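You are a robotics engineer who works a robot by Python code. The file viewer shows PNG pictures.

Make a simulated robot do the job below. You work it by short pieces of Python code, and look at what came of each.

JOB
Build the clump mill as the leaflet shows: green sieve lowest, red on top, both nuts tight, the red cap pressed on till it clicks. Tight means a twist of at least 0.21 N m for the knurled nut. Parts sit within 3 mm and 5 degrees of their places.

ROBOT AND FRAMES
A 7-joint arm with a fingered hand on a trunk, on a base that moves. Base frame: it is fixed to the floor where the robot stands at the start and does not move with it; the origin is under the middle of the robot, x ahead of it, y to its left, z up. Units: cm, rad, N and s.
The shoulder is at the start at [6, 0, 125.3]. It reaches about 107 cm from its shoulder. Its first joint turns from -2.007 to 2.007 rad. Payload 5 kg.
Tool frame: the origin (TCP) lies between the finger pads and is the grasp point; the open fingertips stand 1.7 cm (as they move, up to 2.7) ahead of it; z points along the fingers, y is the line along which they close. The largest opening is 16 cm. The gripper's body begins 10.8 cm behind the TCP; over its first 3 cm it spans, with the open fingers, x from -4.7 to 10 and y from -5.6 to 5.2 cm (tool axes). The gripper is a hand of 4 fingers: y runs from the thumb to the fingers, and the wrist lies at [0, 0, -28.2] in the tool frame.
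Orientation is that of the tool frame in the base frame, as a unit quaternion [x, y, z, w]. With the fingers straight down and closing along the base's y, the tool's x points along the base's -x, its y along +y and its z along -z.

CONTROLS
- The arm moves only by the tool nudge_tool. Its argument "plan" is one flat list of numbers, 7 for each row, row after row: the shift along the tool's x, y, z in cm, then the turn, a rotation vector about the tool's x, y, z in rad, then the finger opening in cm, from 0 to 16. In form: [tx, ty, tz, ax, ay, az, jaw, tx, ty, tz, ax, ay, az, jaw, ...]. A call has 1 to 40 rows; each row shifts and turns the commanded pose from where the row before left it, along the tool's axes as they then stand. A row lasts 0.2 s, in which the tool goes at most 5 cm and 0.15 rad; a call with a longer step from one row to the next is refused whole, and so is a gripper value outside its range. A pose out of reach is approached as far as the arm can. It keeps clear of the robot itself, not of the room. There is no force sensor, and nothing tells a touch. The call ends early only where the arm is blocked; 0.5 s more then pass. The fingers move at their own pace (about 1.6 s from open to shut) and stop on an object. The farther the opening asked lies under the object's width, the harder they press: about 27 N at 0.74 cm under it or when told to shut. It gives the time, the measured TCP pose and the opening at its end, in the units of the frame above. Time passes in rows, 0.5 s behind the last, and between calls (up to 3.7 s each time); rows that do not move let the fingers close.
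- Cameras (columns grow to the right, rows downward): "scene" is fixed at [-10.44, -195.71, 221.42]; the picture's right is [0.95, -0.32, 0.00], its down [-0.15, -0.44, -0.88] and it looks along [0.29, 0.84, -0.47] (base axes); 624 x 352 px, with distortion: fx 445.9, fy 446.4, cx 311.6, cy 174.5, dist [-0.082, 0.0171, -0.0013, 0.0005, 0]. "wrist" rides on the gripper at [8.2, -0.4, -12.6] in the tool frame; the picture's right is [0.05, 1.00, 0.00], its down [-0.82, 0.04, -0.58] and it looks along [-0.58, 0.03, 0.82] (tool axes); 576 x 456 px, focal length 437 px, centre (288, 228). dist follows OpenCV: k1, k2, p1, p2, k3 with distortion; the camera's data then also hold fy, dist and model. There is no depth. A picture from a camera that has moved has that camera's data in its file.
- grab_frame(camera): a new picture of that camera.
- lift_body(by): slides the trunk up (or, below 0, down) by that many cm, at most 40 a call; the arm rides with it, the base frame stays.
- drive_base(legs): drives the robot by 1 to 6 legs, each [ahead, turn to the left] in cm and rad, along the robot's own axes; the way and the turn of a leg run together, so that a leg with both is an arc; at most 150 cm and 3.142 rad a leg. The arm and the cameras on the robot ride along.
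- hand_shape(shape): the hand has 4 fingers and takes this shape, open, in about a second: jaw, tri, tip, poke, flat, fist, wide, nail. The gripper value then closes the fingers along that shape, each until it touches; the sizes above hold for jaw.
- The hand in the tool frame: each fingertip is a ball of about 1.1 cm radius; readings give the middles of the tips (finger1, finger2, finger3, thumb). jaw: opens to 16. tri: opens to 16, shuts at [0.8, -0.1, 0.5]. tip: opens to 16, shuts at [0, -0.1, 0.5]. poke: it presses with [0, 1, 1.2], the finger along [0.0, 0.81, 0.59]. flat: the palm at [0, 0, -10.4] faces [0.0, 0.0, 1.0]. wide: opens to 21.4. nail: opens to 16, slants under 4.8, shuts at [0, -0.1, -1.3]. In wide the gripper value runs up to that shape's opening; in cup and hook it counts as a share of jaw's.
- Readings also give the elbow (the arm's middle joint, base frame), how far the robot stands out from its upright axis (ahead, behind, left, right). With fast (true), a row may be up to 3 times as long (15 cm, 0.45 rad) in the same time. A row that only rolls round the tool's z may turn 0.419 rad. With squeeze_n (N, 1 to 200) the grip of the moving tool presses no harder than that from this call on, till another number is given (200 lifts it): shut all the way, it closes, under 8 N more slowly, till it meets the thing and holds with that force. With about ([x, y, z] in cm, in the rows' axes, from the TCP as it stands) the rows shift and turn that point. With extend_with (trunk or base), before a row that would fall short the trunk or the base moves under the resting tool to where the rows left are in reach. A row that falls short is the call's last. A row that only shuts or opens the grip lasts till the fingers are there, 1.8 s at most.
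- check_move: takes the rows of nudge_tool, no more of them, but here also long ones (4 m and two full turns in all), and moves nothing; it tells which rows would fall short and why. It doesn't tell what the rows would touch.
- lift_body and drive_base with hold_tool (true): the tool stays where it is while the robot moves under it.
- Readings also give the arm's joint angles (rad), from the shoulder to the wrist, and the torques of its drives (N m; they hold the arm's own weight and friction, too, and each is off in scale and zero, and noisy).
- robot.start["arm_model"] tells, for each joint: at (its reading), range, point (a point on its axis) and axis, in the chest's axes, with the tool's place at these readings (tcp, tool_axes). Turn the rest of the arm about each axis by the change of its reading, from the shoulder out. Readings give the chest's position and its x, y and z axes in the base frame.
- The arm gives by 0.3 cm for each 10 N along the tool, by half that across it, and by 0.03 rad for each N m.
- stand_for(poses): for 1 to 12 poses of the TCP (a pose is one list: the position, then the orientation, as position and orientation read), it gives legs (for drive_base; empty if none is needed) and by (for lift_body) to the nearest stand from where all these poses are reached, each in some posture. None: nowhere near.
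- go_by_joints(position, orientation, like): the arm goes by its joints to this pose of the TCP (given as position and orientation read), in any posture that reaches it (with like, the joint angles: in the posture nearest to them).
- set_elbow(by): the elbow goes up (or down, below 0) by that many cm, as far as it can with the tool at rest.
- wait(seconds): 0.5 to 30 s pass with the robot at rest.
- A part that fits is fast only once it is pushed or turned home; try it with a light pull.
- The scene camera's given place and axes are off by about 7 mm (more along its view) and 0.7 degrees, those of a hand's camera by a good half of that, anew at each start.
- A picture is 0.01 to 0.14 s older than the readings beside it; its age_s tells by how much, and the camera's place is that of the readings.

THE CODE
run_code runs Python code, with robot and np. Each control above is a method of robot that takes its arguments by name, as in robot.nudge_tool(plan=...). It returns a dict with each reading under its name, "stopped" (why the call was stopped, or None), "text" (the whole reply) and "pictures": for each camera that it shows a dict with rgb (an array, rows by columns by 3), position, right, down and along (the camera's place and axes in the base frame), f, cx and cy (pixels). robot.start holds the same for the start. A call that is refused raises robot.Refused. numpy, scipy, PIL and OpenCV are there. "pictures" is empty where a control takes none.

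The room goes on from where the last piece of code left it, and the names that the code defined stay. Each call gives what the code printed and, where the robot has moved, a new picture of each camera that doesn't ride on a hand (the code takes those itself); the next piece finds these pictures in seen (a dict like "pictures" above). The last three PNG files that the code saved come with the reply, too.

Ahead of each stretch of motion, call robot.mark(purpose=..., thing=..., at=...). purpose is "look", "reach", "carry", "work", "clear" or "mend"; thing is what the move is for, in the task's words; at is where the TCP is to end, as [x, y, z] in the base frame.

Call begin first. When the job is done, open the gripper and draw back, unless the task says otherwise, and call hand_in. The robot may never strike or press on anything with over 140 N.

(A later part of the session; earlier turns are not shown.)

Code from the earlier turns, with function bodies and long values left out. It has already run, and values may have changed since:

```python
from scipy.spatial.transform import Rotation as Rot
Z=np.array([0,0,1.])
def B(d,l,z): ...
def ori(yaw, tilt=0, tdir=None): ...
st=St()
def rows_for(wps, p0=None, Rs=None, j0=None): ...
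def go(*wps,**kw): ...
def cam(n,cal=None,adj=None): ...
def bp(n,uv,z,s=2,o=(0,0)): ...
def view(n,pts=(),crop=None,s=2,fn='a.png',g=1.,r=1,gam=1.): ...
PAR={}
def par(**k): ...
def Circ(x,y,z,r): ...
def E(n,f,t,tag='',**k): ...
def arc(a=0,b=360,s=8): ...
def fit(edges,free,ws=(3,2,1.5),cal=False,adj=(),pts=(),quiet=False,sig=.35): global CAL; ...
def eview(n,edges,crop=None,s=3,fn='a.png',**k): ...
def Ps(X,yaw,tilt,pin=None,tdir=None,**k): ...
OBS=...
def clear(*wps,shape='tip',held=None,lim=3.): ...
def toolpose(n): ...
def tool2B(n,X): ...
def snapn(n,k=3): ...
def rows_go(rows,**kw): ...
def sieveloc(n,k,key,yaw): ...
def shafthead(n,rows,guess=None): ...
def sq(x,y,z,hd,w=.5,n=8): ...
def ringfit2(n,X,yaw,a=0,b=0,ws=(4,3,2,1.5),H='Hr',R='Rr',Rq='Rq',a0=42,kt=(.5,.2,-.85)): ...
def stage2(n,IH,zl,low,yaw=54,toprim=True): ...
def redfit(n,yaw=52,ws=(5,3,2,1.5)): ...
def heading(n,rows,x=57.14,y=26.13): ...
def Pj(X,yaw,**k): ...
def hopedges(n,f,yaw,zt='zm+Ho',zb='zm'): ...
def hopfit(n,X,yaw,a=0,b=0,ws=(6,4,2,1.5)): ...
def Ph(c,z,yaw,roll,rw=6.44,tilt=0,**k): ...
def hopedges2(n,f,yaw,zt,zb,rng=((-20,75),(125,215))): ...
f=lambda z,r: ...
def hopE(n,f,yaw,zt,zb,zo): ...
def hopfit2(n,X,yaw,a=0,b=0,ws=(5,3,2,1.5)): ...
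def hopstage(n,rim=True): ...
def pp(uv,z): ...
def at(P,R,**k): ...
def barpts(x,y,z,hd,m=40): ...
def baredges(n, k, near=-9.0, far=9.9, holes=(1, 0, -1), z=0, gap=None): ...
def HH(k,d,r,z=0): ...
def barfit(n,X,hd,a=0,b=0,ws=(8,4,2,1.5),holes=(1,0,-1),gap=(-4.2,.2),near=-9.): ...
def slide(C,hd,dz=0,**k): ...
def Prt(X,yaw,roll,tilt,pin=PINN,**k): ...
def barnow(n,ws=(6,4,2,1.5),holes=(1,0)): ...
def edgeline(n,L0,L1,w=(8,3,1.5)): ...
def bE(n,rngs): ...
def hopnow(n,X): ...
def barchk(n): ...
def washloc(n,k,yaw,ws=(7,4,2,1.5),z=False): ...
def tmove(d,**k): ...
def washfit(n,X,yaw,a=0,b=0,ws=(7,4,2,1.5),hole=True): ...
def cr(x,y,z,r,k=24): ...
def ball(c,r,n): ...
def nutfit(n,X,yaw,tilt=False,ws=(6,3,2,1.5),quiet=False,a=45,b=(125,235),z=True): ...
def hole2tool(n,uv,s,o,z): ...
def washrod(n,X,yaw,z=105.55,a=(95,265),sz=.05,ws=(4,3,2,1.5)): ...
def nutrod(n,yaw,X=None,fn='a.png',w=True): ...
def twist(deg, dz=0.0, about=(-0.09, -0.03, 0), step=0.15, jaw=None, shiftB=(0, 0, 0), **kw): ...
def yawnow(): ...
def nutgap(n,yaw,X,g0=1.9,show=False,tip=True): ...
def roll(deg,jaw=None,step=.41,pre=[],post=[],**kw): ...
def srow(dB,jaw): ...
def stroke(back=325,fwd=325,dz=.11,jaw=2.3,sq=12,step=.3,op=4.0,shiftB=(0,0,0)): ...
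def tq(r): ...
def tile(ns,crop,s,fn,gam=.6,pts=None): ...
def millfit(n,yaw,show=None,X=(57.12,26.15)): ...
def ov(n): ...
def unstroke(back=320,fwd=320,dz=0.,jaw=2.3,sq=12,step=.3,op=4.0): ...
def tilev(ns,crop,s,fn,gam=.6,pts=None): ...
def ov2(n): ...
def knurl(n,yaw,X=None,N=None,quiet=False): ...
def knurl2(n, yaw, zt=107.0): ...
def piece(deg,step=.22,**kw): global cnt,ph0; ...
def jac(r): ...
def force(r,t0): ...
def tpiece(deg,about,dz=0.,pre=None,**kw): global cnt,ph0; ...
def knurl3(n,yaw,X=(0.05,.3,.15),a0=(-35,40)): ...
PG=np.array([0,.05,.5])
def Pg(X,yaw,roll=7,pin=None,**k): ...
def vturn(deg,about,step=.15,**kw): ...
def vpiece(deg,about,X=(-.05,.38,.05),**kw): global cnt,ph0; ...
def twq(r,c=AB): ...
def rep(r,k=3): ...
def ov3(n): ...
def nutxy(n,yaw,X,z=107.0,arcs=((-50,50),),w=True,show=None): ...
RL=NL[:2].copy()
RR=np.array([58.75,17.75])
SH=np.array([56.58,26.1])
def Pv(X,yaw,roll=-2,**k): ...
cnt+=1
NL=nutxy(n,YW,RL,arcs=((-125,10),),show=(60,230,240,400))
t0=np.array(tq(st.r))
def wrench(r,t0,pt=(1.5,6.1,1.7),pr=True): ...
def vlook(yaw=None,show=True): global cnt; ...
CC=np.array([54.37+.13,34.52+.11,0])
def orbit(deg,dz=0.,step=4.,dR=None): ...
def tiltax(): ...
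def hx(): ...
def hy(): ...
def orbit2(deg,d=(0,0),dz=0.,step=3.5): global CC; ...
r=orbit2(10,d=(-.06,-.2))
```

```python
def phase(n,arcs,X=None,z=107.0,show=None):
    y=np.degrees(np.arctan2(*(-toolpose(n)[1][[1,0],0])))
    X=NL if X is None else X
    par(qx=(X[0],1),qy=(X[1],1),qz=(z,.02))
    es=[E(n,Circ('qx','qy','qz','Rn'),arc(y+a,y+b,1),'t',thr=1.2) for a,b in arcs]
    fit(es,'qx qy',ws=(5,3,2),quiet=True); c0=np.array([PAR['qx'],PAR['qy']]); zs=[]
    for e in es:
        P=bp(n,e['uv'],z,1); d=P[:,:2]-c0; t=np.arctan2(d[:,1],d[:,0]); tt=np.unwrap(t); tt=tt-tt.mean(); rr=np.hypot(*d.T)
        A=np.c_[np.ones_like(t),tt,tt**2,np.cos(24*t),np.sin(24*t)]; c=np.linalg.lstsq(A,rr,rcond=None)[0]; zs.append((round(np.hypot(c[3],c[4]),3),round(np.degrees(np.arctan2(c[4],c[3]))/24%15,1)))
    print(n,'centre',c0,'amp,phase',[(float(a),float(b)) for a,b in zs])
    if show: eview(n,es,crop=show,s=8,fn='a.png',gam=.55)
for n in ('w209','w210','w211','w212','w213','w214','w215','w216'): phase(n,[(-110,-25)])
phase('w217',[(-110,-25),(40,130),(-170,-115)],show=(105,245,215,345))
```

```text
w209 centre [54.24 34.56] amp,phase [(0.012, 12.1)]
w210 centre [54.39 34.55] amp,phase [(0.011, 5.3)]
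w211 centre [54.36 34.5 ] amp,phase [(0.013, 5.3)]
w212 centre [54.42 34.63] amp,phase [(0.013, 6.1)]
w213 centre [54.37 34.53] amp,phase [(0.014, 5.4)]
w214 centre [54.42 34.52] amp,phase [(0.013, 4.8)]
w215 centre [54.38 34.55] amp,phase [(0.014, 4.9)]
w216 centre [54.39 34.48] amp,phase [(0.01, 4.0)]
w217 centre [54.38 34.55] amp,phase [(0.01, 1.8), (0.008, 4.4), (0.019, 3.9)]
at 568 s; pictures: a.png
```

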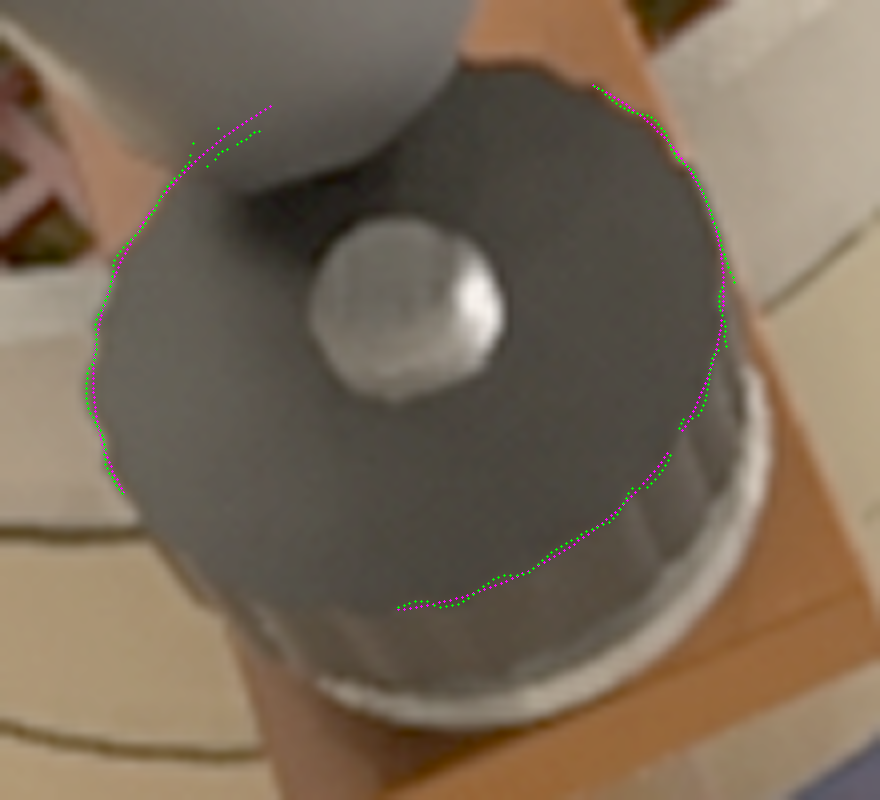

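```python
def full(n,X,arcs=((-55,55),),show=None,zt=107.4,quiet=False):
    y=np.degrees(np.arctan2(*(-toolpose(n)[1][[1,0],0]))); cm=cam(n)
    # find the rod's bright tip near its expected place
    par(qx=(X[0],1),qy=(X[1],1),qz=(X[2],.03),qt=(.45,.3),rt=(.31,.01))
    es=[E(n,Circ('qx','qy','qz','Rn'),arc(y+a,y+b,1),'t',thr=1.5) for a,b in arcs]
    fit(es,'qx qy',ws=(7,4,2),quiet=True)
    et=E(n,Circ('qx','qy','qz+qt','rt'),arc(y-100,y+100,10),'tip',key=(-.6,-.6,-.55),thr=1.5)
    fit(es+[et],'qx qy qt',ws=(3,2,1.5),quiet=True); c0=np.array([PAR['qx'],PAR['qy']]); zs=[]
    for e in es:
        P=bp(n,e['uv'],PAR['qz'],1); d=P[:,:2]-c0; t=np.arctan2(d[:,1],d[:,0]); tt=np.unwrap(t); tt=tt-tt.mean(); rr=np.hypot(*d.T)
        A=np.c_[np.ones_like(t),tt,tt**2,tt**3,np.cos(24*t),np.sin(24*t)]; c=np.linalg.lstsq(A,rr,rcond=None)[0]; zs.append((float(round(np.hypot(c[4],c[5]),3)),float(round(np.degrees(np.arctan2(c[5],c[4]))/24%15,1))))
    if not quiet: print(n,'yaw',round(y),'centre',c0,'protrusion',round(PAR['qt'],2),len(et['tt']),'amp,phase',zs)
    if show: eview(n,es+[et],crop=show,s=8,fn='a.png',gam=.55)
for k in list(range(172,190))+[192,197,198,200,201,202,205,206,207,208]:
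    n=f'w{k}'
    try: full(n,[55.7,34.7,107.0],arcs=((-50,50),) if k not in(197,198,200,201) else ((-35,45),))
    except Exception as e: print(n,e)
full('w209',[54.39,34.5,107.0],arcs=((-95,35),)); full('w217',[54.39,34.5,107.0],arcs=((-100,-25),(65,125)),show=(105,245,215,345))
```

```text
w172 yaw 145 centre [55.71 34.71] protrusion 0.3 21 amp,phase [(0.015, 11.0)]
w173 yaw 15 centre [55.56 34.63] protrusion 0.31 20 amp,phase [(0.015, 11.6)]
w174 yaw -22 centre [55.59 34.67] protrusion 0.31 21 amp,phase [(0.016, 5.4)]
w175 yaw -60 centre [55.69 34.66] protrusion 0.32 21 amp,phase [(0.011, 14.6)]
w176 yaw -97 centre [55.67 34.68] protrusion 0.31 21 amp,phase [(0.014, 11.5)]
w177 yaw -135 centre [55.65 34.73] protrusion 0.32 21 amp,phase [(0.016, 4.5)]
w178 yaw -172 centre [55.73 34.73] protrusion 0.36 21 amp,phase [(0.015, 11.6)]
w179 yaw 150 centre [55.73 34.73] protrusion 0.4 21 amp,phase [(0.013, 12.3)]
w180 yaw 105 centre [55.71 34.63] protrusion 0.4 21 amp,phase [(0.014, 12.8)]
w181 yaw 68 centre [55.75 34.57] protrusion 0.42 21 amp,phase [(0.016, 12.7)]
w182 yaw 30 centre [55.68 34.58] protrusion 0.41 21 amp,phase [(0.015, 10.2)]
w183 yaw -7 centre [55.61 34.61] protrusion 0.41 21 amp,phase [(0.013, 7.3)]
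w184 yaw -17 centre [55.74 34.6 ] protrusion 0.4 21 amp,phase [(0.013, 13.9)]
w185 yaw -27 centre [55.65 34.67] protrusion 0.4 21 amp,phase [(0.015, 13.3)]
w186 yaw -31 centre [55.67 34.71] protrusion 0.4 21 amp,phase [(0.014, 12.8)]
w187 yaw -31 centre [55.61 34.72] protrusion 0.4 21 amp,phase [(0.014, 6.8)]
w188 yaw -41 centre [55.62 34.67] protrusion 0.4 21 amp,phase [(0.015, 12.4)]
w189 yaw -51 centre [55.57 34.84] protrusion 0.41 21 amp,phase [(0.014, 2.5)]
w192 yaw -62 centre [55.55 34.74] protrusion 0.41 21 amp,phase [(0.013, 8.2)]
w197 yaw -94 centre [55.62 34.76] protrusion 0.41 20 amp,phase [(0.015, 12.0)]
w198 yaw -102 centre [55.65 34.8 ] protrusion 0.39 21 amp,phase [(0.014, 12.1)]
w200 yaw -103 centre [55.71 34.68] protrusion 0.39 21 amp,phase [(0.012, 12.2)]
w201 yaw -107 centre [55.64 34.68] protrusion 0.38 20 amp,phase [(0.015, 12.3)]
w202 yaw -72 centre [55.66 34.68] protrusion 0.39 21 amp,phase [(0.007, 12.5)]
w205 yaw -72 centre [55.71 34.78] protrusion 0.41 21 amp,phase [(0.011, 14.7)]
w206 yaw -72 centre [55.77 34.79] protrusion 0.43 21 amp,phase [(0.012, 14.4)]
w207 yaw -71 centre [55.64 34.71] protrusion 0.42 21 amp,phase [(0.011, 14.9)]
w208 yaw -71 centre [55.69 34.82] protrusion 0.42 21 amp,phase [(0.013, 14.3)]
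w209 yaw -72 centre [54.4  34.46] protrusion 0.43 21 amp,phase [(0.012, 5.2)]
w217 yaw -105 centre [54.38 34.55] protrusion 0.44 16 amp,phase [(0.008, 1.8), (0.014, 3.8)]
at 568 s; pictures: a.png
```

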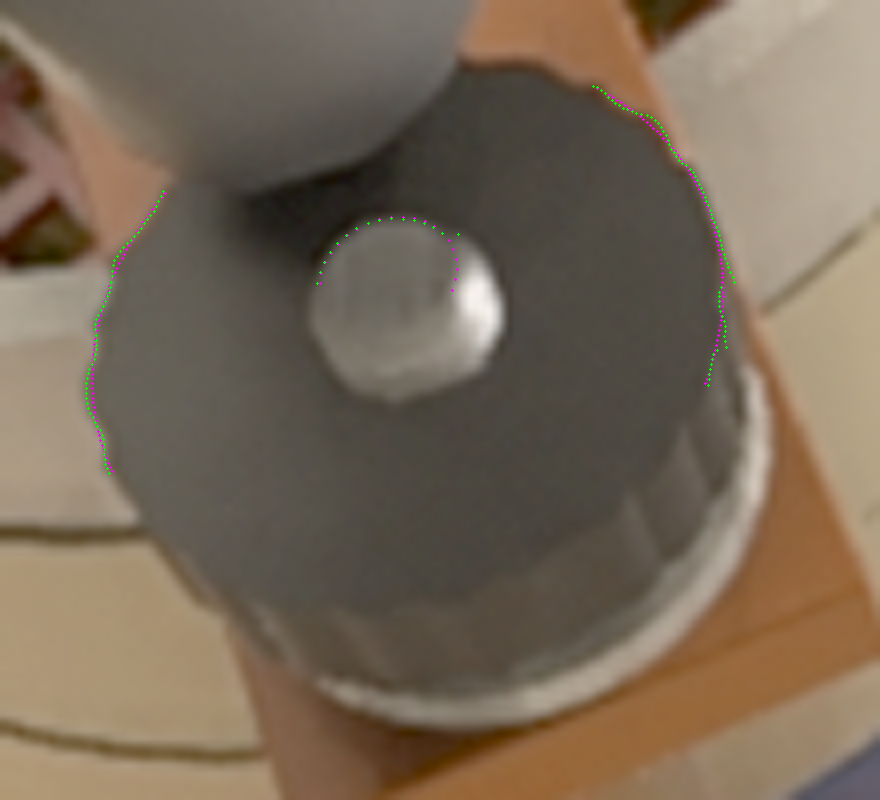

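```python
import inspect
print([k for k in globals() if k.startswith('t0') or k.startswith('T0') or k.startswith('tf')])
print(t0)
wrench(st.r,t0,pt=(0,5.83,1.5)); print(force(st.r,t0))
print('CC',CC,'NL',NL,'RL',RL,'RR',RR,'SH',SH)
n=f'w{cnt}'; cnt+=1; snapn(n,3)
full(n,[54.39,34.5,107.0],arcs=((-115,-20),))
tp=np.array(st.r['fingertips']); print(tool2B(n,tp))
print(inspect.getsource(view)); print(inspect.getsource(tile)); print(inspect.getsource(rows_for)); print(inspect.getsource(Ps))
view(n)
```

```text
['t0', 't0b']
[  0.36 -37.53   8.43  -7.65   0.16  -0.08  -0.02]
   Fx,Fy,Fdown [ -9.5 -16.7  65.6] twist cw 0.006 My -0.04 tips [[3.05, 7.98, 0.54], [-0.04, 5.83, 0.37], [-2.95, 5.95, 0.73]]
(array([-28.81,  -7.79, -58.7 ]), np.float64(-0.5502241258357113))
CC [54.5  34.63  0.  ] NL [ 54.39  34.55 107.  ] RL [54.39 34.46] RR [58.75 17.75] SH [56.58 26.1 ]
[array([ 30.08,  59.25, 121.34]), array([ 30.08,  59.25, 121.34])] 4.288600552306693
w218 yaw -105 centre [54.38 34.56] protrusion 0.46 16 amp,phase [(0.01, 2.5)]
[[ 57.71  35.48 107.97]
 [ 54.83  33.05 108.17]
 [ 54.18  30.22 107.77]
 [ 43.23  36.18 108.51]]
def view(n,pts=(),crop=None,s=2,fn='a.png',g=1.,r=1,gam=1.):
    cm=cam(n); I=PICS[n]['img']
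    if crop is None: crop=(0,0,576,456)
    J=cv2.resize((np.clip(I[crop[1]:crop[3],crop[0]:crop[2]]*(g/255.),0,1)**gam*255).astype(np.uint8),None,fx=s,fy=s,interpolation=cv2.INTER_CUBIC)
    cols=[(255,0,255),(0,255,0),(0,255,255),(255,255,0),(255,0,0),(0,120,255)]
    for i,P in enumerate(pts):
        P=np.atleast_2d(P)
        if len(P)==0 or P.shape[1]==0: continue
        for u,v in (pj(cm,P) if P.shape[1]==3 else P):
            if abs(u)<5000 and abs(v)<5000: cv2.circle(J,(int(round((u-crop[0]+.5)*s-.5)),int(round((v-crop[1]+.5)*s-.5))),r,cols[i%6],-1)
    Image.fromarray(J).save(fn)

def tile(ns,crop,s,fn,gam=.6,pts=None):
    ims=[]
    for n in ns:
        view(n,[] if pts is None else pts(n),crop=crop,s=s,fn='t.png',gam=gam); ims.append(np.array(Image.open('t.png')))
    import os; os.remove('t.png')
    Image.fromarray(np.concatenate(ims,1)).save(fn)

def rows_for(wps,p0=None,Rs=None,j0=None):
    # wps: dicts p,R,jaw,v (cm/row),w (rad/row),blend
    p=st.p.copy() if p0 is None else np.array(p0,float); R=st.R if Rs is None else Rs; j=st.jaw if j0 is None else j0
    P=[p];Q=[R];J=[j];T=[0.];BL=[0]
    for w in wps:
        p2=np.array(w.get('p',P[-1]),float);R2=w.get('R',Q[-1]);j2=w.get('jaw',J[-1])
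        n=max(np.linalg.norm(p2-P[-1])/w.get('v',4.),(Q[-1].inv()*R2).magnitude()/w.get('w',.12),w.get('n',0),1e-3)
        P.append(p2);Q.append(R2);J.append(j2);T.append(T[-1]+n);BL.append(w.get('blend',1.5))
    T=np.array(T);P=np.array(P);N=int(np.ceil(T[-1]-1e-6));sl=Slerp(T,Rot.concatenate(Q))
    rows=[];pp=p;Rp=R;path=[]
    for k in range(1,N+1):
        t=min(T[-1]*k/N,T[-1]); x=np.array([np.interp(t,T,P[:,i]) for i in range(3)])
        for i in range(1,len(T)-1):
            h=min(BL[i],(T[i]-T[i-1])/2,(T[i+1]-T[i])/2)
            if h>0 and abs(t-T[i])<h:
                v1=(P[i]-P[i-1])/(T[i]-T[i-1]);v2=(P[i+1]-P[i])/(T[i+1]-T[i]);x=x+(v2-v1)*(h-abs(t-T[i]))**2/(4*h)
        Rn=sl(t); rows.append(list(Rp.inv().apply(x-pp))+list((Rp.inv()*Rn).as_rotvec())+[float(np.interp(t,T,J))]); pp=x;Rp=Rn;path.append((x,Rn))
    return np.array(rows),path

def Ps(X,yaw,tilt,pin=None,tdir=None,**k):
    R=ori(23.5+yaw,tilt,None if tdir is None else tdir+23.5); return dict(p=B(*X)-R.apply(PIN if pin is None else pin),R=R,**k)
at 568 s; pictures: a.png
```

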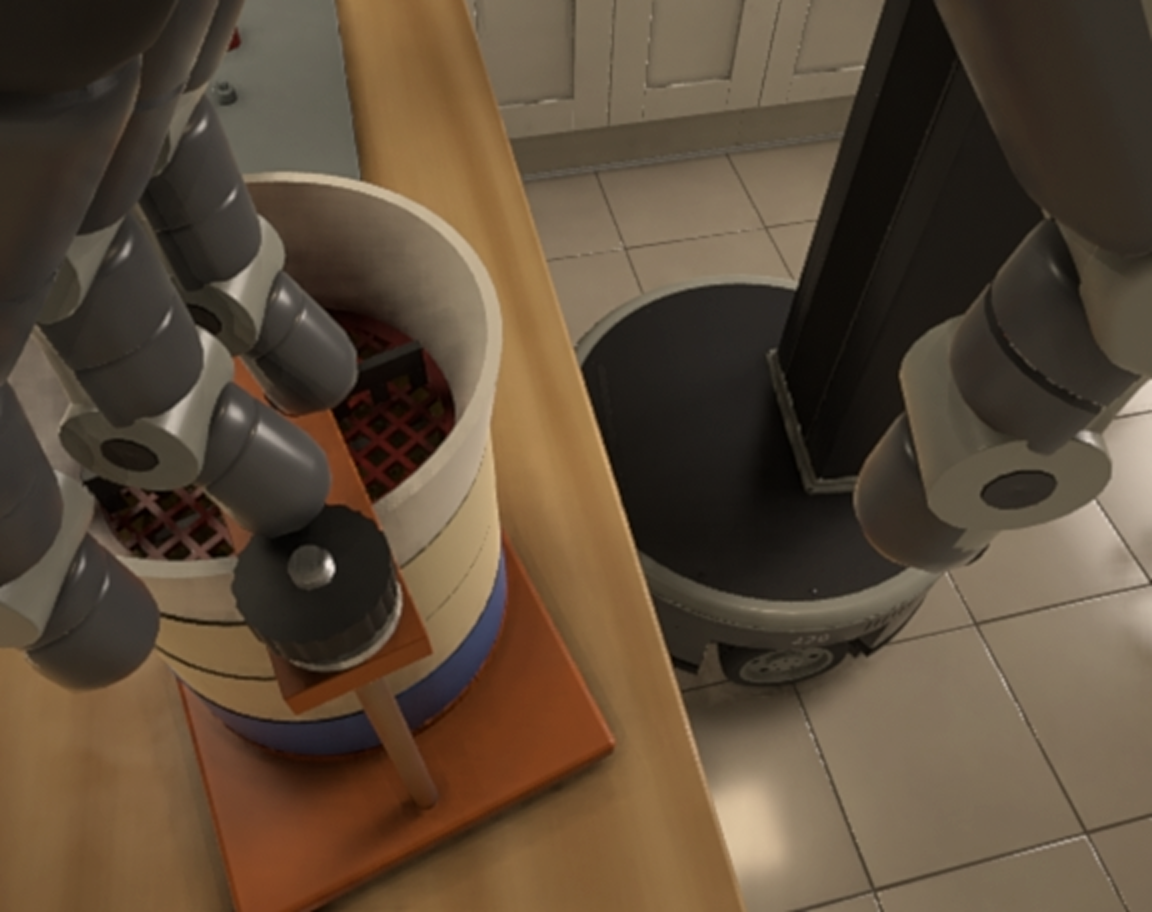

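```python
robot.mark(purpose='work',thing='left knurled nut',at=[31.1,51.3,108.7])
ax=tiltax()
r=go(dict(p=st.p+np.array([0,0,-.5])+B(-.08,.08,0),R=Rot.from_rotvec(-ax*np.radians(.8))*st.R,n=2,blend=0),
     dict(p=st.p+np.array([0,0,-.5])+B(-.40,.14,0),R=Rot.from_rotvec(-ax*np.radians(.8))*st.R,n=2,blend=0))
wrench(st.r,t0,pt=(0,5.83,1.5))
n=f'w{cnt}'; cnt+=1; snapn(n,3)
full(n,[54.39,34.5,107.0],arcs=((-115,-20),))
tp=np.array(st.r['fingertips']); print(tool2B(n,tp))
tile(['w218',n],(60,200,260,400),3,'a.png')
```

```text
time: 569.5
position: [31.02, 51.63, 108.73]
orientation: [0.653, 0.757, 0.009, -0.003]
grip_width: 8.78
shape: jaw
fingertips: [[2.99, 6.08, 0.64], [-0.05, 3.47, 0.99], [-2.95, 5.95, 0.73], [0.07, -6.36, 0.45]]
joint angles: [-0.67, 0.834, 0.963, 1.096, -1.227, 1.796, 1.082]
joint torques: [0.5, -38.56, 5.75, -7.56, -0.82, -0.2, -0.02]
elbow: [37.09, 12.15, 136.64]
joints allow a turn about the tool's z of: [1.92, -4.014]
trunk travel left (down, up): [-73.2, 25.8]
robot x, y, heading: [16.77, -16.39, 0.298]
stands out: [42.9, 30.2, 71.3, 34.5]
chest position: [16.85, -16.21, 112.1]
chest axes: [[0.9557, 0.2945, 0.0002], [-0.2945, 0.9557, 0.0002], [-0.0001, -0.0003, 1.0]]
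stopped in row 4: the arm was blocked; the commanded pose is now the measured one
t 569.5 pos [ 31.02  51.63 108.73] B [ 49.03  34.98 108.73] err [1.29 0.67 4.11] rerr [  4.53 -10.12   0.89] grip 8.78 elbowB [ 38.86  -3.65 136.64] stopped stopped in row 4: the arm was blocked; the commanded pose is now the measured one
   q [-0.67, 0.834, 0.963, 1.096, -1.227, 1.796, 1.082] tau [0.5, -38.56, 5.75, -7.56, -0.82, -0.2, -0.02] chest [16.85, -16.21, 112.1]
   Fx,Fy,Fdown [-0.9  2.9 -0.3] twist cw -0.059 My -0.02 tips [[2.99, 6.08, 0.64], [-0.05, 3.47, 0.99], [-2.95, 5.95, 0.73]]
[array([ 29.24,  59.42, 121.33]), array([ 29.68,  59.61, 121.48])] 11.578836957846004
w219 yaw -105 centre [54.54 34.52] protrusion 0.49 21 amp,phase [(0.005, 9.4)]
[[ 55.46  36.33 108.03]
 [ 52.15  34.08 107.66]
 [ 53.79  30.63 107.85]
 [ 42.69  36.74 108.29]]
at 570 s; pictures: scene, a.png
```

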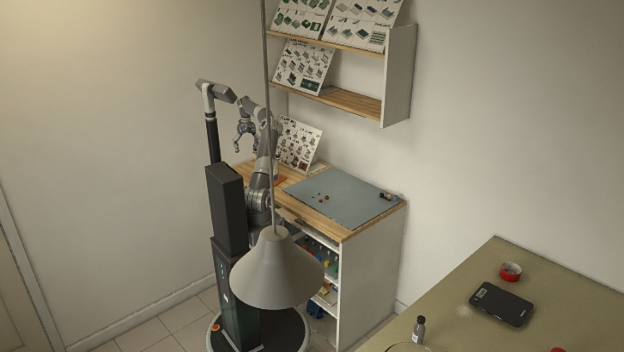

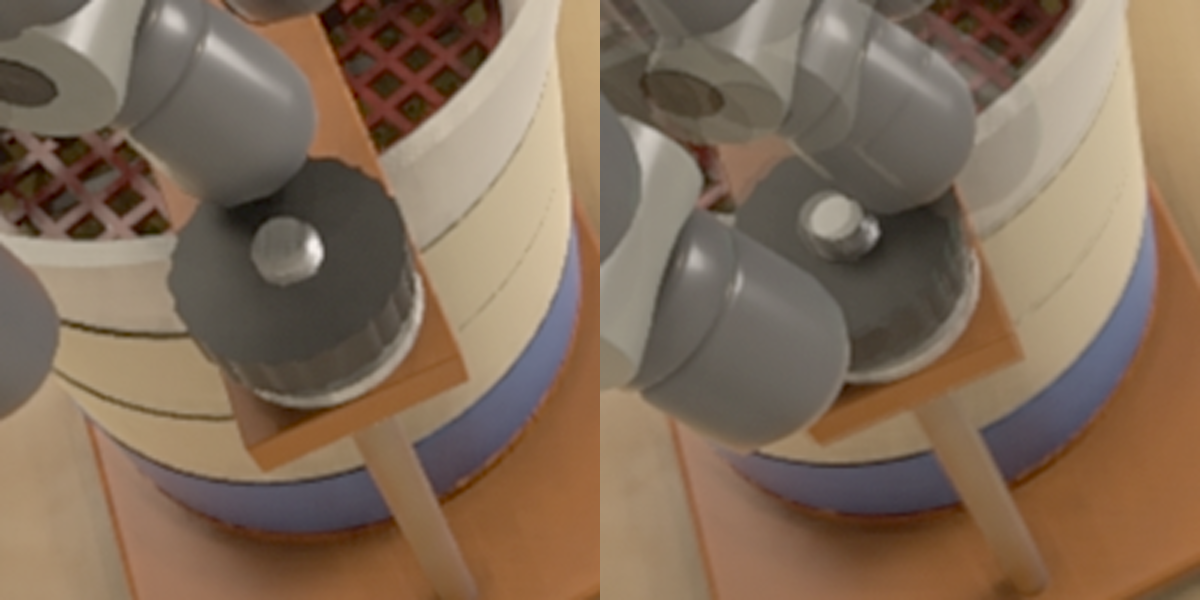

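```python
st.p=np.array(st.r['position']); st.R=Rot.from_quat(st.r['orientation'])
n=f'w{cnt}'; cnt+=1; snapn(n,3)
g=robot.grab_frame(camera='wrist'); print({k:v for k,v in g.items() if k not in('pictures','text')})
full(n,[54.39,34.5,107.0],arcs=((-115,-20),))
view(n)
```

```text
[array([ 29.68,  59.61, 121.48]), array([ 29.68,  59.61, 121.48])] 12.420600836582196
{'stopped': None, 'taken': ''}
w220 yaw -105 centre [54.38 34.36] protrusion 0.33 6 amp,phase [(0.01, 13.3)]
at 570 s; pictures: a.png
```

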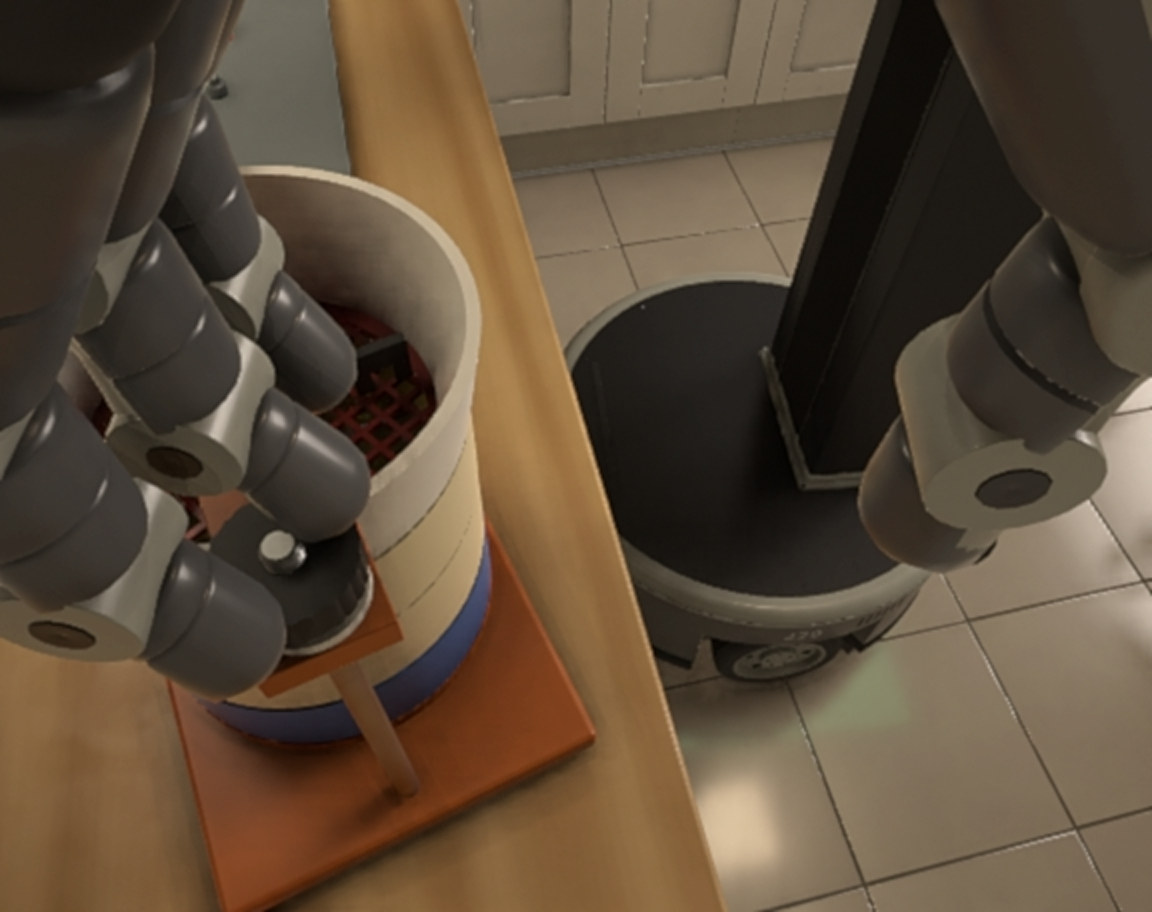

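```python
robot.mark(purpose='clear',thing='left knurled nut',at=list(st.p+[0,0,3.5]))
r=go(dict(p=st.p+[0,0,1.2],n=1,blend=0),dict(p=st.p+np.array([0,0,3.5])+B(1.5,-1.5,0),R=ori(23.5-100,0),jaw=10,n=2))
n=f'w{cnt}'; cnt+=1; snapn(n,4)
full(n,[54.39,34.5,107.0],arcs=((-115,-20),(-20,60)))
view(n,[cr(54.39,34.5,107.0,1.48)])
```

```text
t 571.3 pos [ 33.25  50.92 111.85] B [ 50.8   33.44 111.85] err [ 0.26  0.07 -0.38] rerr [-0.59  2.21 -0.26] grip 10.26 elbowB [ 38.59  -3.72 136.98] stopped None
   q [-0.661, 0.827, 0.941, 0.995, -1.22, 1.927, 0.852] tau [-0.18, -39.82, 6.84, -7.85, -0.03, -0.04, -0.05] chest [16.91, -16.16, 112.22]
[array([ 31.55,  58.85, 124.43]), array([ 31.55,  58.85, 124.43])] 3.3522566906270304
w221 yaw -100 centre [54.49 34.56] protrusion 0.45 19 amp,phase [(0.007, 4.2), (0.014, 3.9)]
at 571 s; pictures: scene, a.png
```

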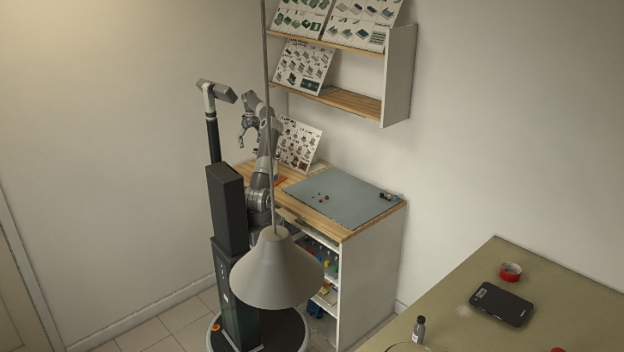

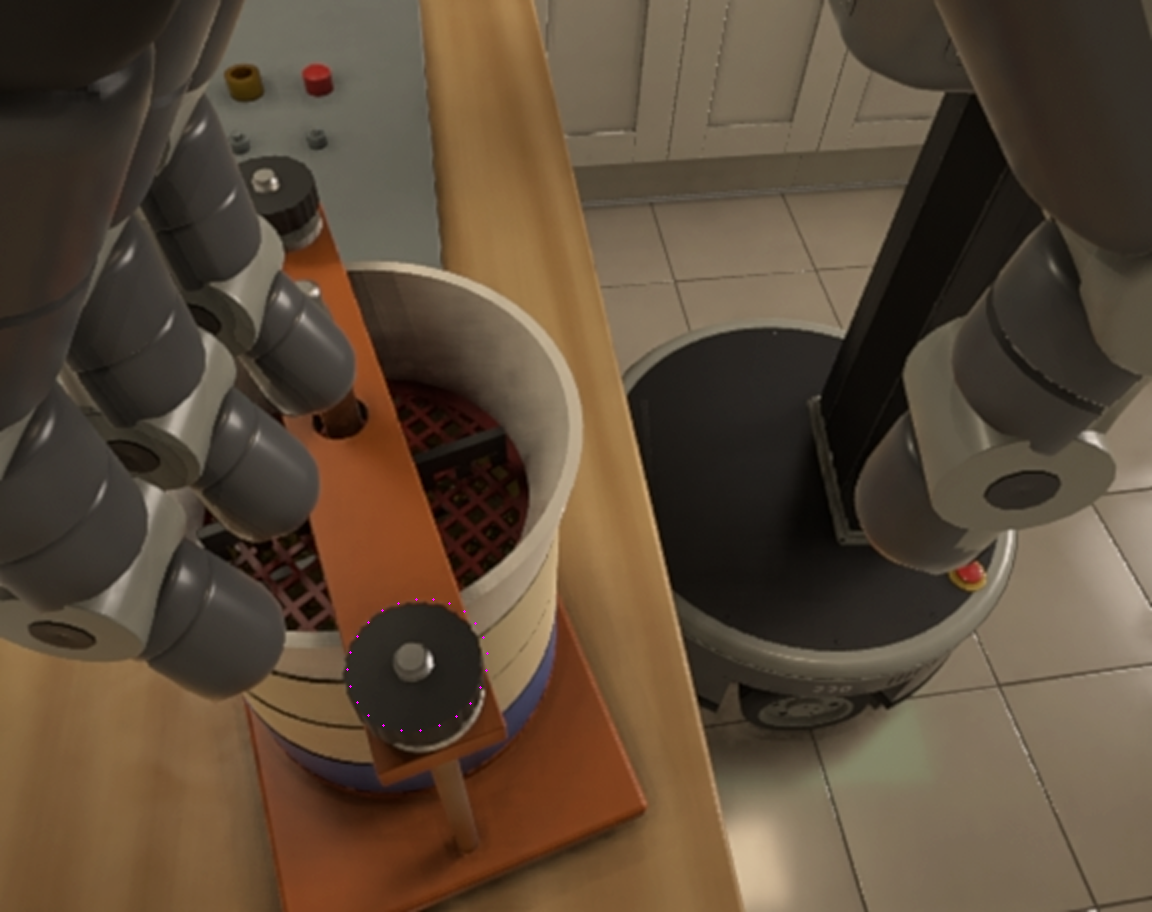

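```python
view('w221',[cr(58.75,17.75,107.0,1.48),cr(58.75,17.75,107.4,.31),cr(56.58,26.1,105.25,.8),cr(56.58,26.1,110.1,.36)],crop=(90,60,230,240),s=6,gam=.6)
print(OBS)
```

```text
{'rodR': ('v', np.float64(58.75), np.float64(17.75), 107.4, 0.39), 'rodL': ('v', np.float64(54.39178656527093), np.float64(34.46098151726329), 107.4, 0.39), 'knob': ('v', 91.4, -42.7, 92.5, 1.1), 'holder': ('v', 94.66214641151684, -44.63468390073104, 91.4, 1.35), 'shaft': ('v', np.float64(56.58), np.float64(26.1), 110.15, 0.6), 'pan': ('v', np.float64(56.58), np.float64(26.1), 104.3, 7.0), 'rotor': ('v', np.float64(56.58), np.float64(26.1), 102.5, 1.25), 'cap': ('v', 61.6, -17.06, 90.6, 0.97), 'spacer': ('v', 66.62, -17.0, 90.42, 1.21), 'wa1': ('v', 61.59, -10.55, 90.15, 0.6), 'wa2': ('v', 66.58, -10.49, 90.15, 0.6), 'hub': ('v', 91.23, -37.2, 91.1, 1.28), 'nutR': ('v', np.float64(58.75), np.float64(17.75), 107.0, 1.5)}
at 571 s; pictures: a.png
```

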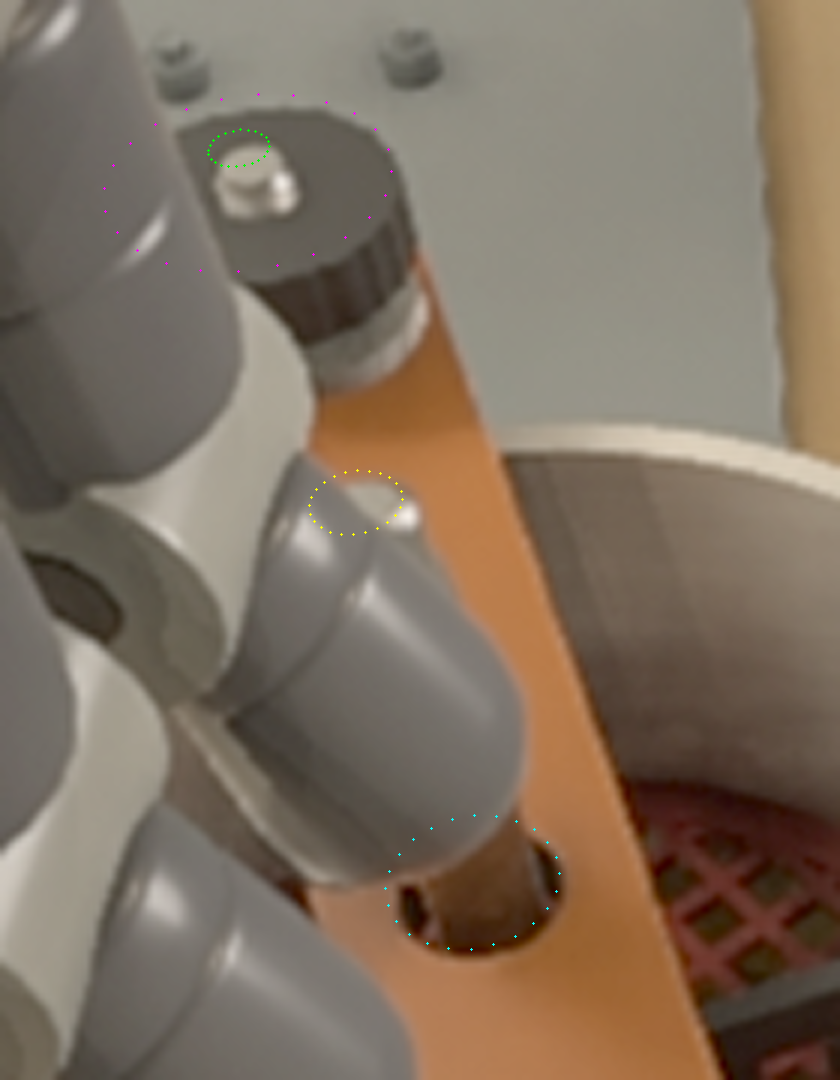

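```python
print(PG)
RR=np.array([58.63,17.88])
robot.mark(purpose='reach',thing='right knurled nut',at=list(B(*RR,110.0)))
r=robot.hand_shape(shape='tip'); st.r=r; st.jaw=16.; print(r['fingertips'])
W=[dict(p=B(53.5,28,114.0),R=ori(23.5-85,0),jaw=12,v=3),dict(p=B(58.0,19,113.8),R=ori(23.5-40,0),jaw=6,w=.2),dict(p=B(*RR,110.0),R=ori(23.5-25,0),jaw=4.6,v=2)]
clear(*W,shape='tip')
```

```text
[0.   0.05 0.5 ]
[[2.91, 12.25, -1.29], [0.0, 9.0, 0.56], [-3.03, 12.2, -1.38], [0.03, -8.88, 0.55]]
9 rows, reach 71.2 {'rodR': (2.5, 8), 'shaft': (2.1, 8), 'nutR': (2.0, 8)} every row is in reach
at 572 s; pictures: scene
```

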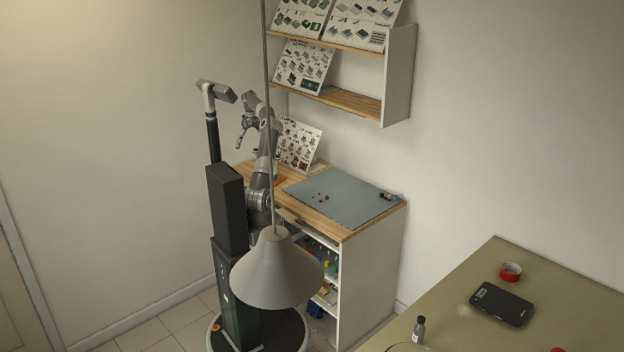

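```python
W=[dict(p=B(53.5,28,114.0),R=ori(23.5-85,0),jaw=12,v=3),dict(p=B(58.0,19,113.8),R=ori(23.5-42,0),jaw=6,w=.2),dict(p=B(*RR,109.6),R=ori(23.5-27,0),jaw=4.6,v=2)]
r=go(*W); print(r['fingertips'])
n=f'w{cnt}'; cnt+=1; snapn(n,4)
full(n,[*RR,107.0],arcs=((-55,55),(135,225)))
nutgap(n,yawnow(),[PAR['qx'],PAR['qy'],107.0],g0=1.4,show=False)
view(n,[cr(PAR['qx'],PAR['qy'],PAR['qz'],1.48)],gam=.7)
```

```text
Traceback (most recent call last):
  File "code336", line 2, in <module>
    r=go(*W); print(r['fingertips'])
  File "code5", line 40, in go
    r=robot.nudge_tool(plan=[float(x) for x in rows[i:i+40].ravel()],**kw)
Refused: row 4 steps farther than a row can; nothing moved
at 572 s; pictures: scene
```

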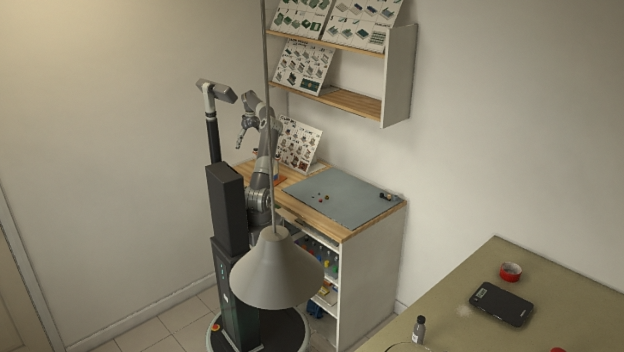

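```python
W=[dict(p=B(53.5,28,114.0),R=ori(23.5-80,0),jaw=12,v=3,w=.145),dict(p=B(58.0,19,113.8),R=ori(23.5-45,0),jaw=6,w=.145),dict(p=B(*RR,109.6),R=ori(23.5-27,0),jaw=4.6,v=2,w=.145)]
r=go(*W); print(r['fingertips'])
n=f'w{cnt}'; cnt+=1; snapn(n,4)
full(n,[*RR,107.0],arcs=((-55,55),(135,225)))
nutgap(n,yawnow(),[PAR['qx'],PAR['qy'],107.0],g0=1.4,show=False)
view(n,[cr(PAR['qx'],PAR['qy'],PAR['qz'],1.48)],gam=.7)
```

```text
t 574.6 pos [ 46.68  39.88 108.97] B [ 58.71  17.96 108.97] err [ 0.04  0.1  -0.63] rerr [-0.85  2.32 -0.05] grip 4.91 elbowB [ 42.98 -17.88 139.  ] stopped None
   q [-0.145, 0.768, 1.182, 1.382, -1.208, 1.758, -0.459] tau [-0.36, -33.2, 8.71, -7.74, 0.12, -0.03, -0.01] chest [16.94, -16.17, 112.17]
[[3.03, 12.1, -1.1], [0.02, 3.09, 0.65], [-2.97, 12.49, -1.4], [-0.03, -3.98, 0.39]]
[array([ 38.94,  40.12, 121.95]), array([ 38.94,  40.12, 121.95])] 1.2523719237329434
w222 yaw -27 centre [58.62 17.79] protrusion 0.38 21 amp,phase [(0.014, 8.7), (0.014, 7.8)]
w222 axis 58.6 17.82 top 107.1 top over washer 1.556 in tool [-0.06 -0.18  1.92]
at 575 s; pictures: scene, a.png
```

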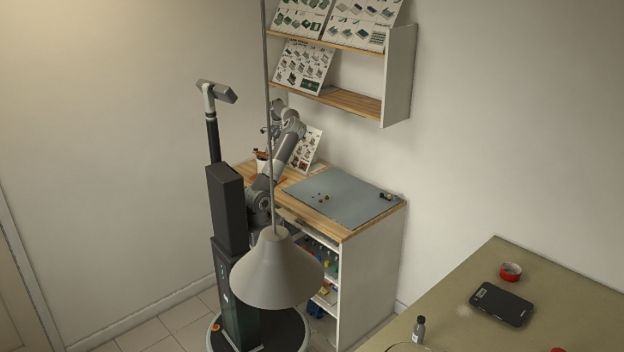

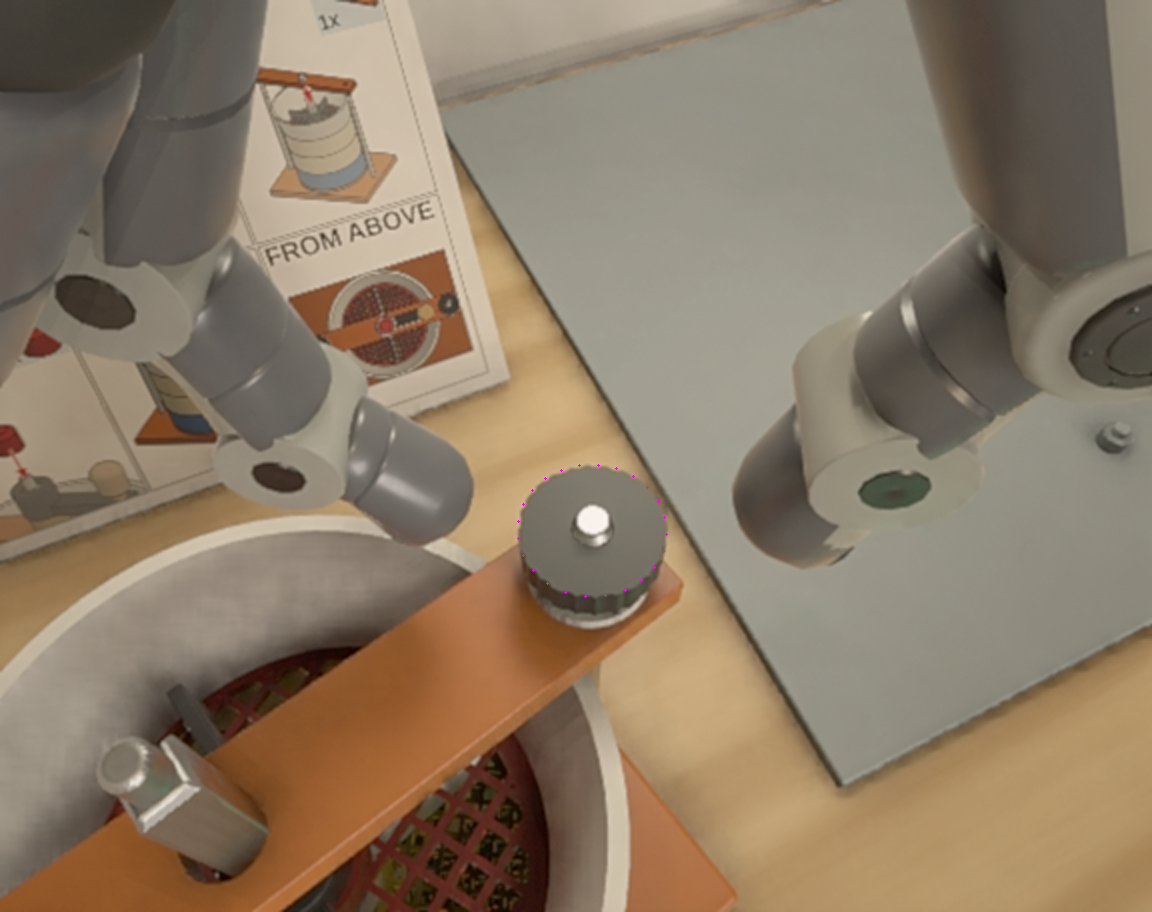

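```python
st.p=np.array(st.r['position'])-np.array([-.05,-.1,.15]); st.R=Rot.from_quat(st.r['orientation'])
RR=np.array([58.61,17.8]); PT=np.array([0,-.1,.5])
robot.mark(purpose='reach',thing='right knurled nut',at=list(B(*RR,107.1)))
w=Pg([*RR,106.55],-29,roll=5,pin=PT,jaw=4.0,v=1.2); w['p']=w['p']-np.array([-.05,-.1,.15])
r=go(w); print(r['fingertips'])
n=f'w{cnt}'; cnt+=1; snapn(n,3)
X=nutxy(n,yawnow(),RR,z=107.06); tp=np.array(r['fingertips']); print(tool2B(n,tp[[1,3]]))
full(n,[*RR,107.06],arcs=((-55,55),(135,225)))
view(n,[cr(*X,1.48)],crop=(150,130,450,370),s=3,gam=.7)
```

```text
t 575.5 pos [ 46.79  39.7  107.16] B [ 58.74  17.75 107.16] err [ 0.08 -0.15  0.25] rerr [ 0.15 -0.22 -0.24] grip 3.87 elbowB [ 42.21 -20.63 140.01] stopped None
   q [-0.035, 0.74, 1.251, 1.55, -1.176, 1.525, -0.262] tau [-0.26, -29.77, 9.1, -7.48, 0.12, -0.26, -0.06] chest [16.93, -16.15, 112.17]
[[3.08, 12.5, -1.44], [-0.06, 2.69, 0.63], [-3.07, 12.4, -1.37], [0.06, -3.16, 0.39]]
[array([ 38.34,  38.99, 119.56]), array([ 38.34,  38.99, 119.56])] 0.8305629162605588
w223 nut [ 58.64  17.79 107.06] in tool [ 0.05 -0.08  0.07]
[[ 60.11  20.18 106.75]
 [ 57.15  15.14 106.46]]
w223 yaw -29 centre [58.62 17.81] protrusion 0.36 21 amp,phase [(0.012, 8.8), (0.016, 7.4)]
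at 575 s; pictures: scene, a.png
```

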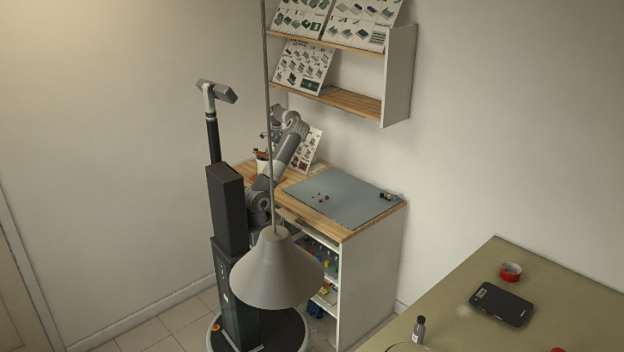

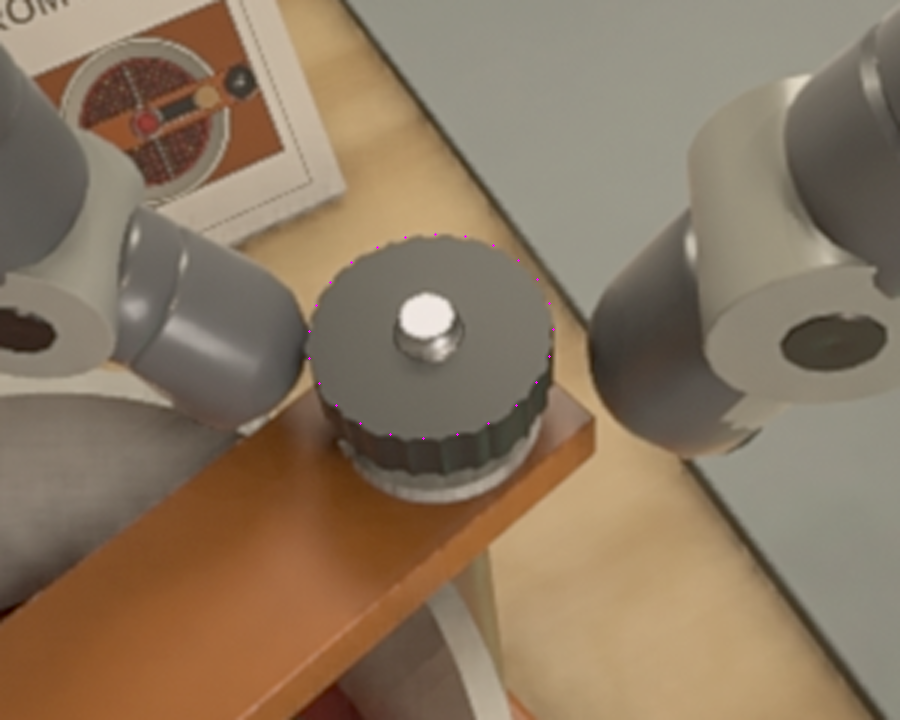

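```python
t0r=np.array(tq(st.r))
robot.mark(purpose='work',thing='right knurled nut',at=list(st.p))
r=rows_go([[0,-.05,.08,0,0,0,2.2],[0,0,0,0,0,0,0],[0,0,0,0,0,0,0],[0,0,0,0,0,0,0]],squeeze_n=200); print(r['fingertips'])
n=f'w{cnt}'; cnt+=1; snapn(n,3)
X=nutxy(n,yawnow(),RR,z=107.06); tp=np.array(r['fingertips']); print(tool2B(n,tp[[1,3]]))
full(n,[*RR,107.06],arcs=((-55,55),(135,225))); print(force(r,t0r))
view(n,[cr(*X,1.48)],crop=(150,130,450,370),s=3,gam=.7)
```

```text
t 577.6 pos [ 47.25  39.61 106.89] B [ 59.13  17.48 106.89] err [ 0.55 -0.2   0.07] rerr [ 0.15 -0.32 -0.36] grip 2.11 elbowB [ 41.98 -21.01 140.07] stopped None
   q [-0.031, 0.742, 1.25, 1.55, -1.18, 1.524, -0.265] tau [-5.12, -29.8, 12.91, -5.19, 3.03, 0.37, 0.01] chest [16.98, -16.24, 112.19]
[[3.03, 9.73, 0.4], [0.01, 1.79, 0.46], [-3.0, 9.58, 0.43], [0.04, -1.93, 0.15]]
[array([ 38.86,  38.98, 119.34]), array([ 38.86,  38.98, 119.34])] 2.132908950617284
w224 nut [ 58.59  17.88 107.06] in tool [ 0.64  0.01 -0.17]
[[ 60.04  19.17 106.6 ]
 [ 58.19  15.93 106.57]]
w224 yaw -29 centre [58.58 17.89] protrusion 0.36 21 amp,phase [(0.016, 11.5), (0.015, 10.4)]
(array([-9.05,  4.72,  0.88]), np.float64(-0.0703014070828426))
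at 578 s; pictures: scene, a.png
```

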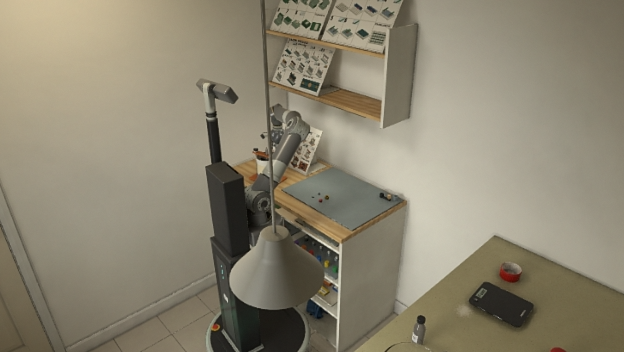

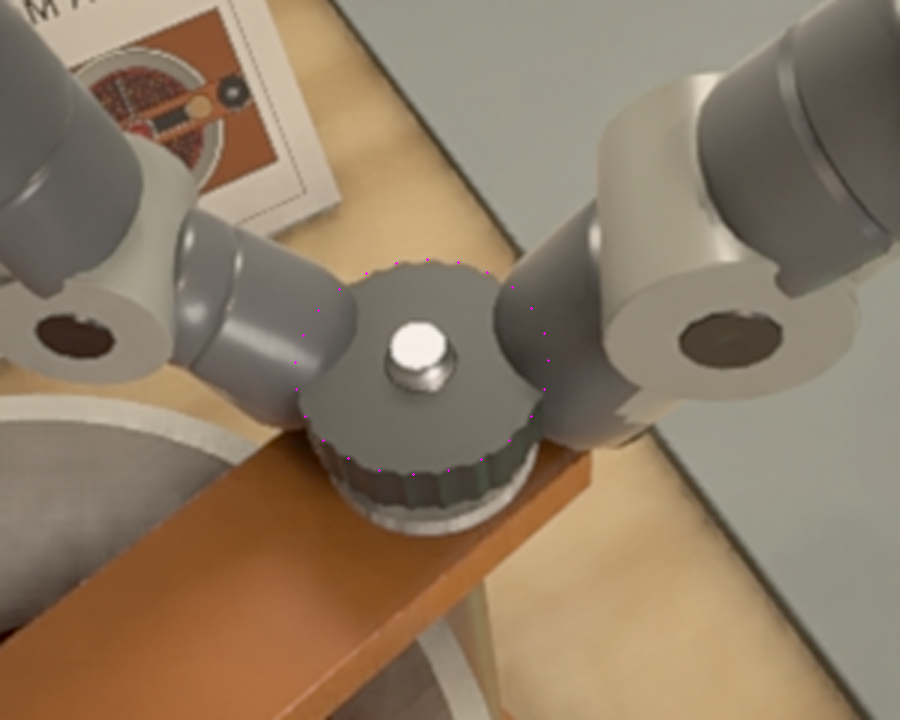

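```python
def plook(X0=None,z=107.03,arcs=((-40,40),),show=True,t=None):
    global cnt
    n=f'w{cnt}'; cnt+=1; 
    import io,contextlib
    with contextlib.redirect_stdout(io.StringIO()): snapn(n,2)
    X0=RR if X0 is None else X0
    X=nutxy(n,yawnow(),X0,z=z,arcs=arcs+((140,220),)); tp=np.array(st.r['fingertips']); bb=tool2B(n,tp[[1,3]])
    print('   tips',tp[[1,3]].tolist(),'ball r',np.hypot(*(bb[:,:2]-X[:2]).T).round(2),'z',bb[:,2].round(2))
    full(n,[*X[:2],z],arcs=arcs+((145,215),)); F,tz=force(st.r,t0r if t is None else t); print('   F',F.round(1),'in tool',st.R.inv().apply(B(*F)).round(1),'q7',tq(st.r)[6])
    if show: view(n,[cr(*X,1.48)],crop=(150,130,450,370),s=3,gam=.7)
    return n
r=rows_go([[.4,0,0,0,0,0,0]]); plook()
```

```text
t 578.3 pos [ 47.09  39.4  106.96] B [ 58.9   17.36 106.96] err [ 0.79 -0.45  0.14] rerr [ 0.04 -0.21 -0.36] grip 2.07 elbowB [ 41.98 -21.01 140.07] stopped None
   q [-0.031, 0.74, 1.25, 1.553, -1.178, 1.524, -0.26] tau [-7.79, -29.87, 15.64, -5.18, 4.34, 0.07, 0.03] chest [17.03, -16.26, 112.19]
w225 nut [ 58.42  17.71 107.03] in tool [ 0.63 -0.02 -0.13]
   tips [[0.01, 1.79, 0.46], [0.04, -1.93, 0.15]] ball r [1.95 1.97] z [106.6  106.58]
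w225 yaw -29 centre [58.43 17.72] protrusion 0.35 21 amp,phase [(0.017, 11.2), (0.017, 9.9)]
   F [-12.3   9.2   2.2] in tool [15.2  2.3 -2.1] q7 0.03
at 579 s; pictures: scene, a.png
```

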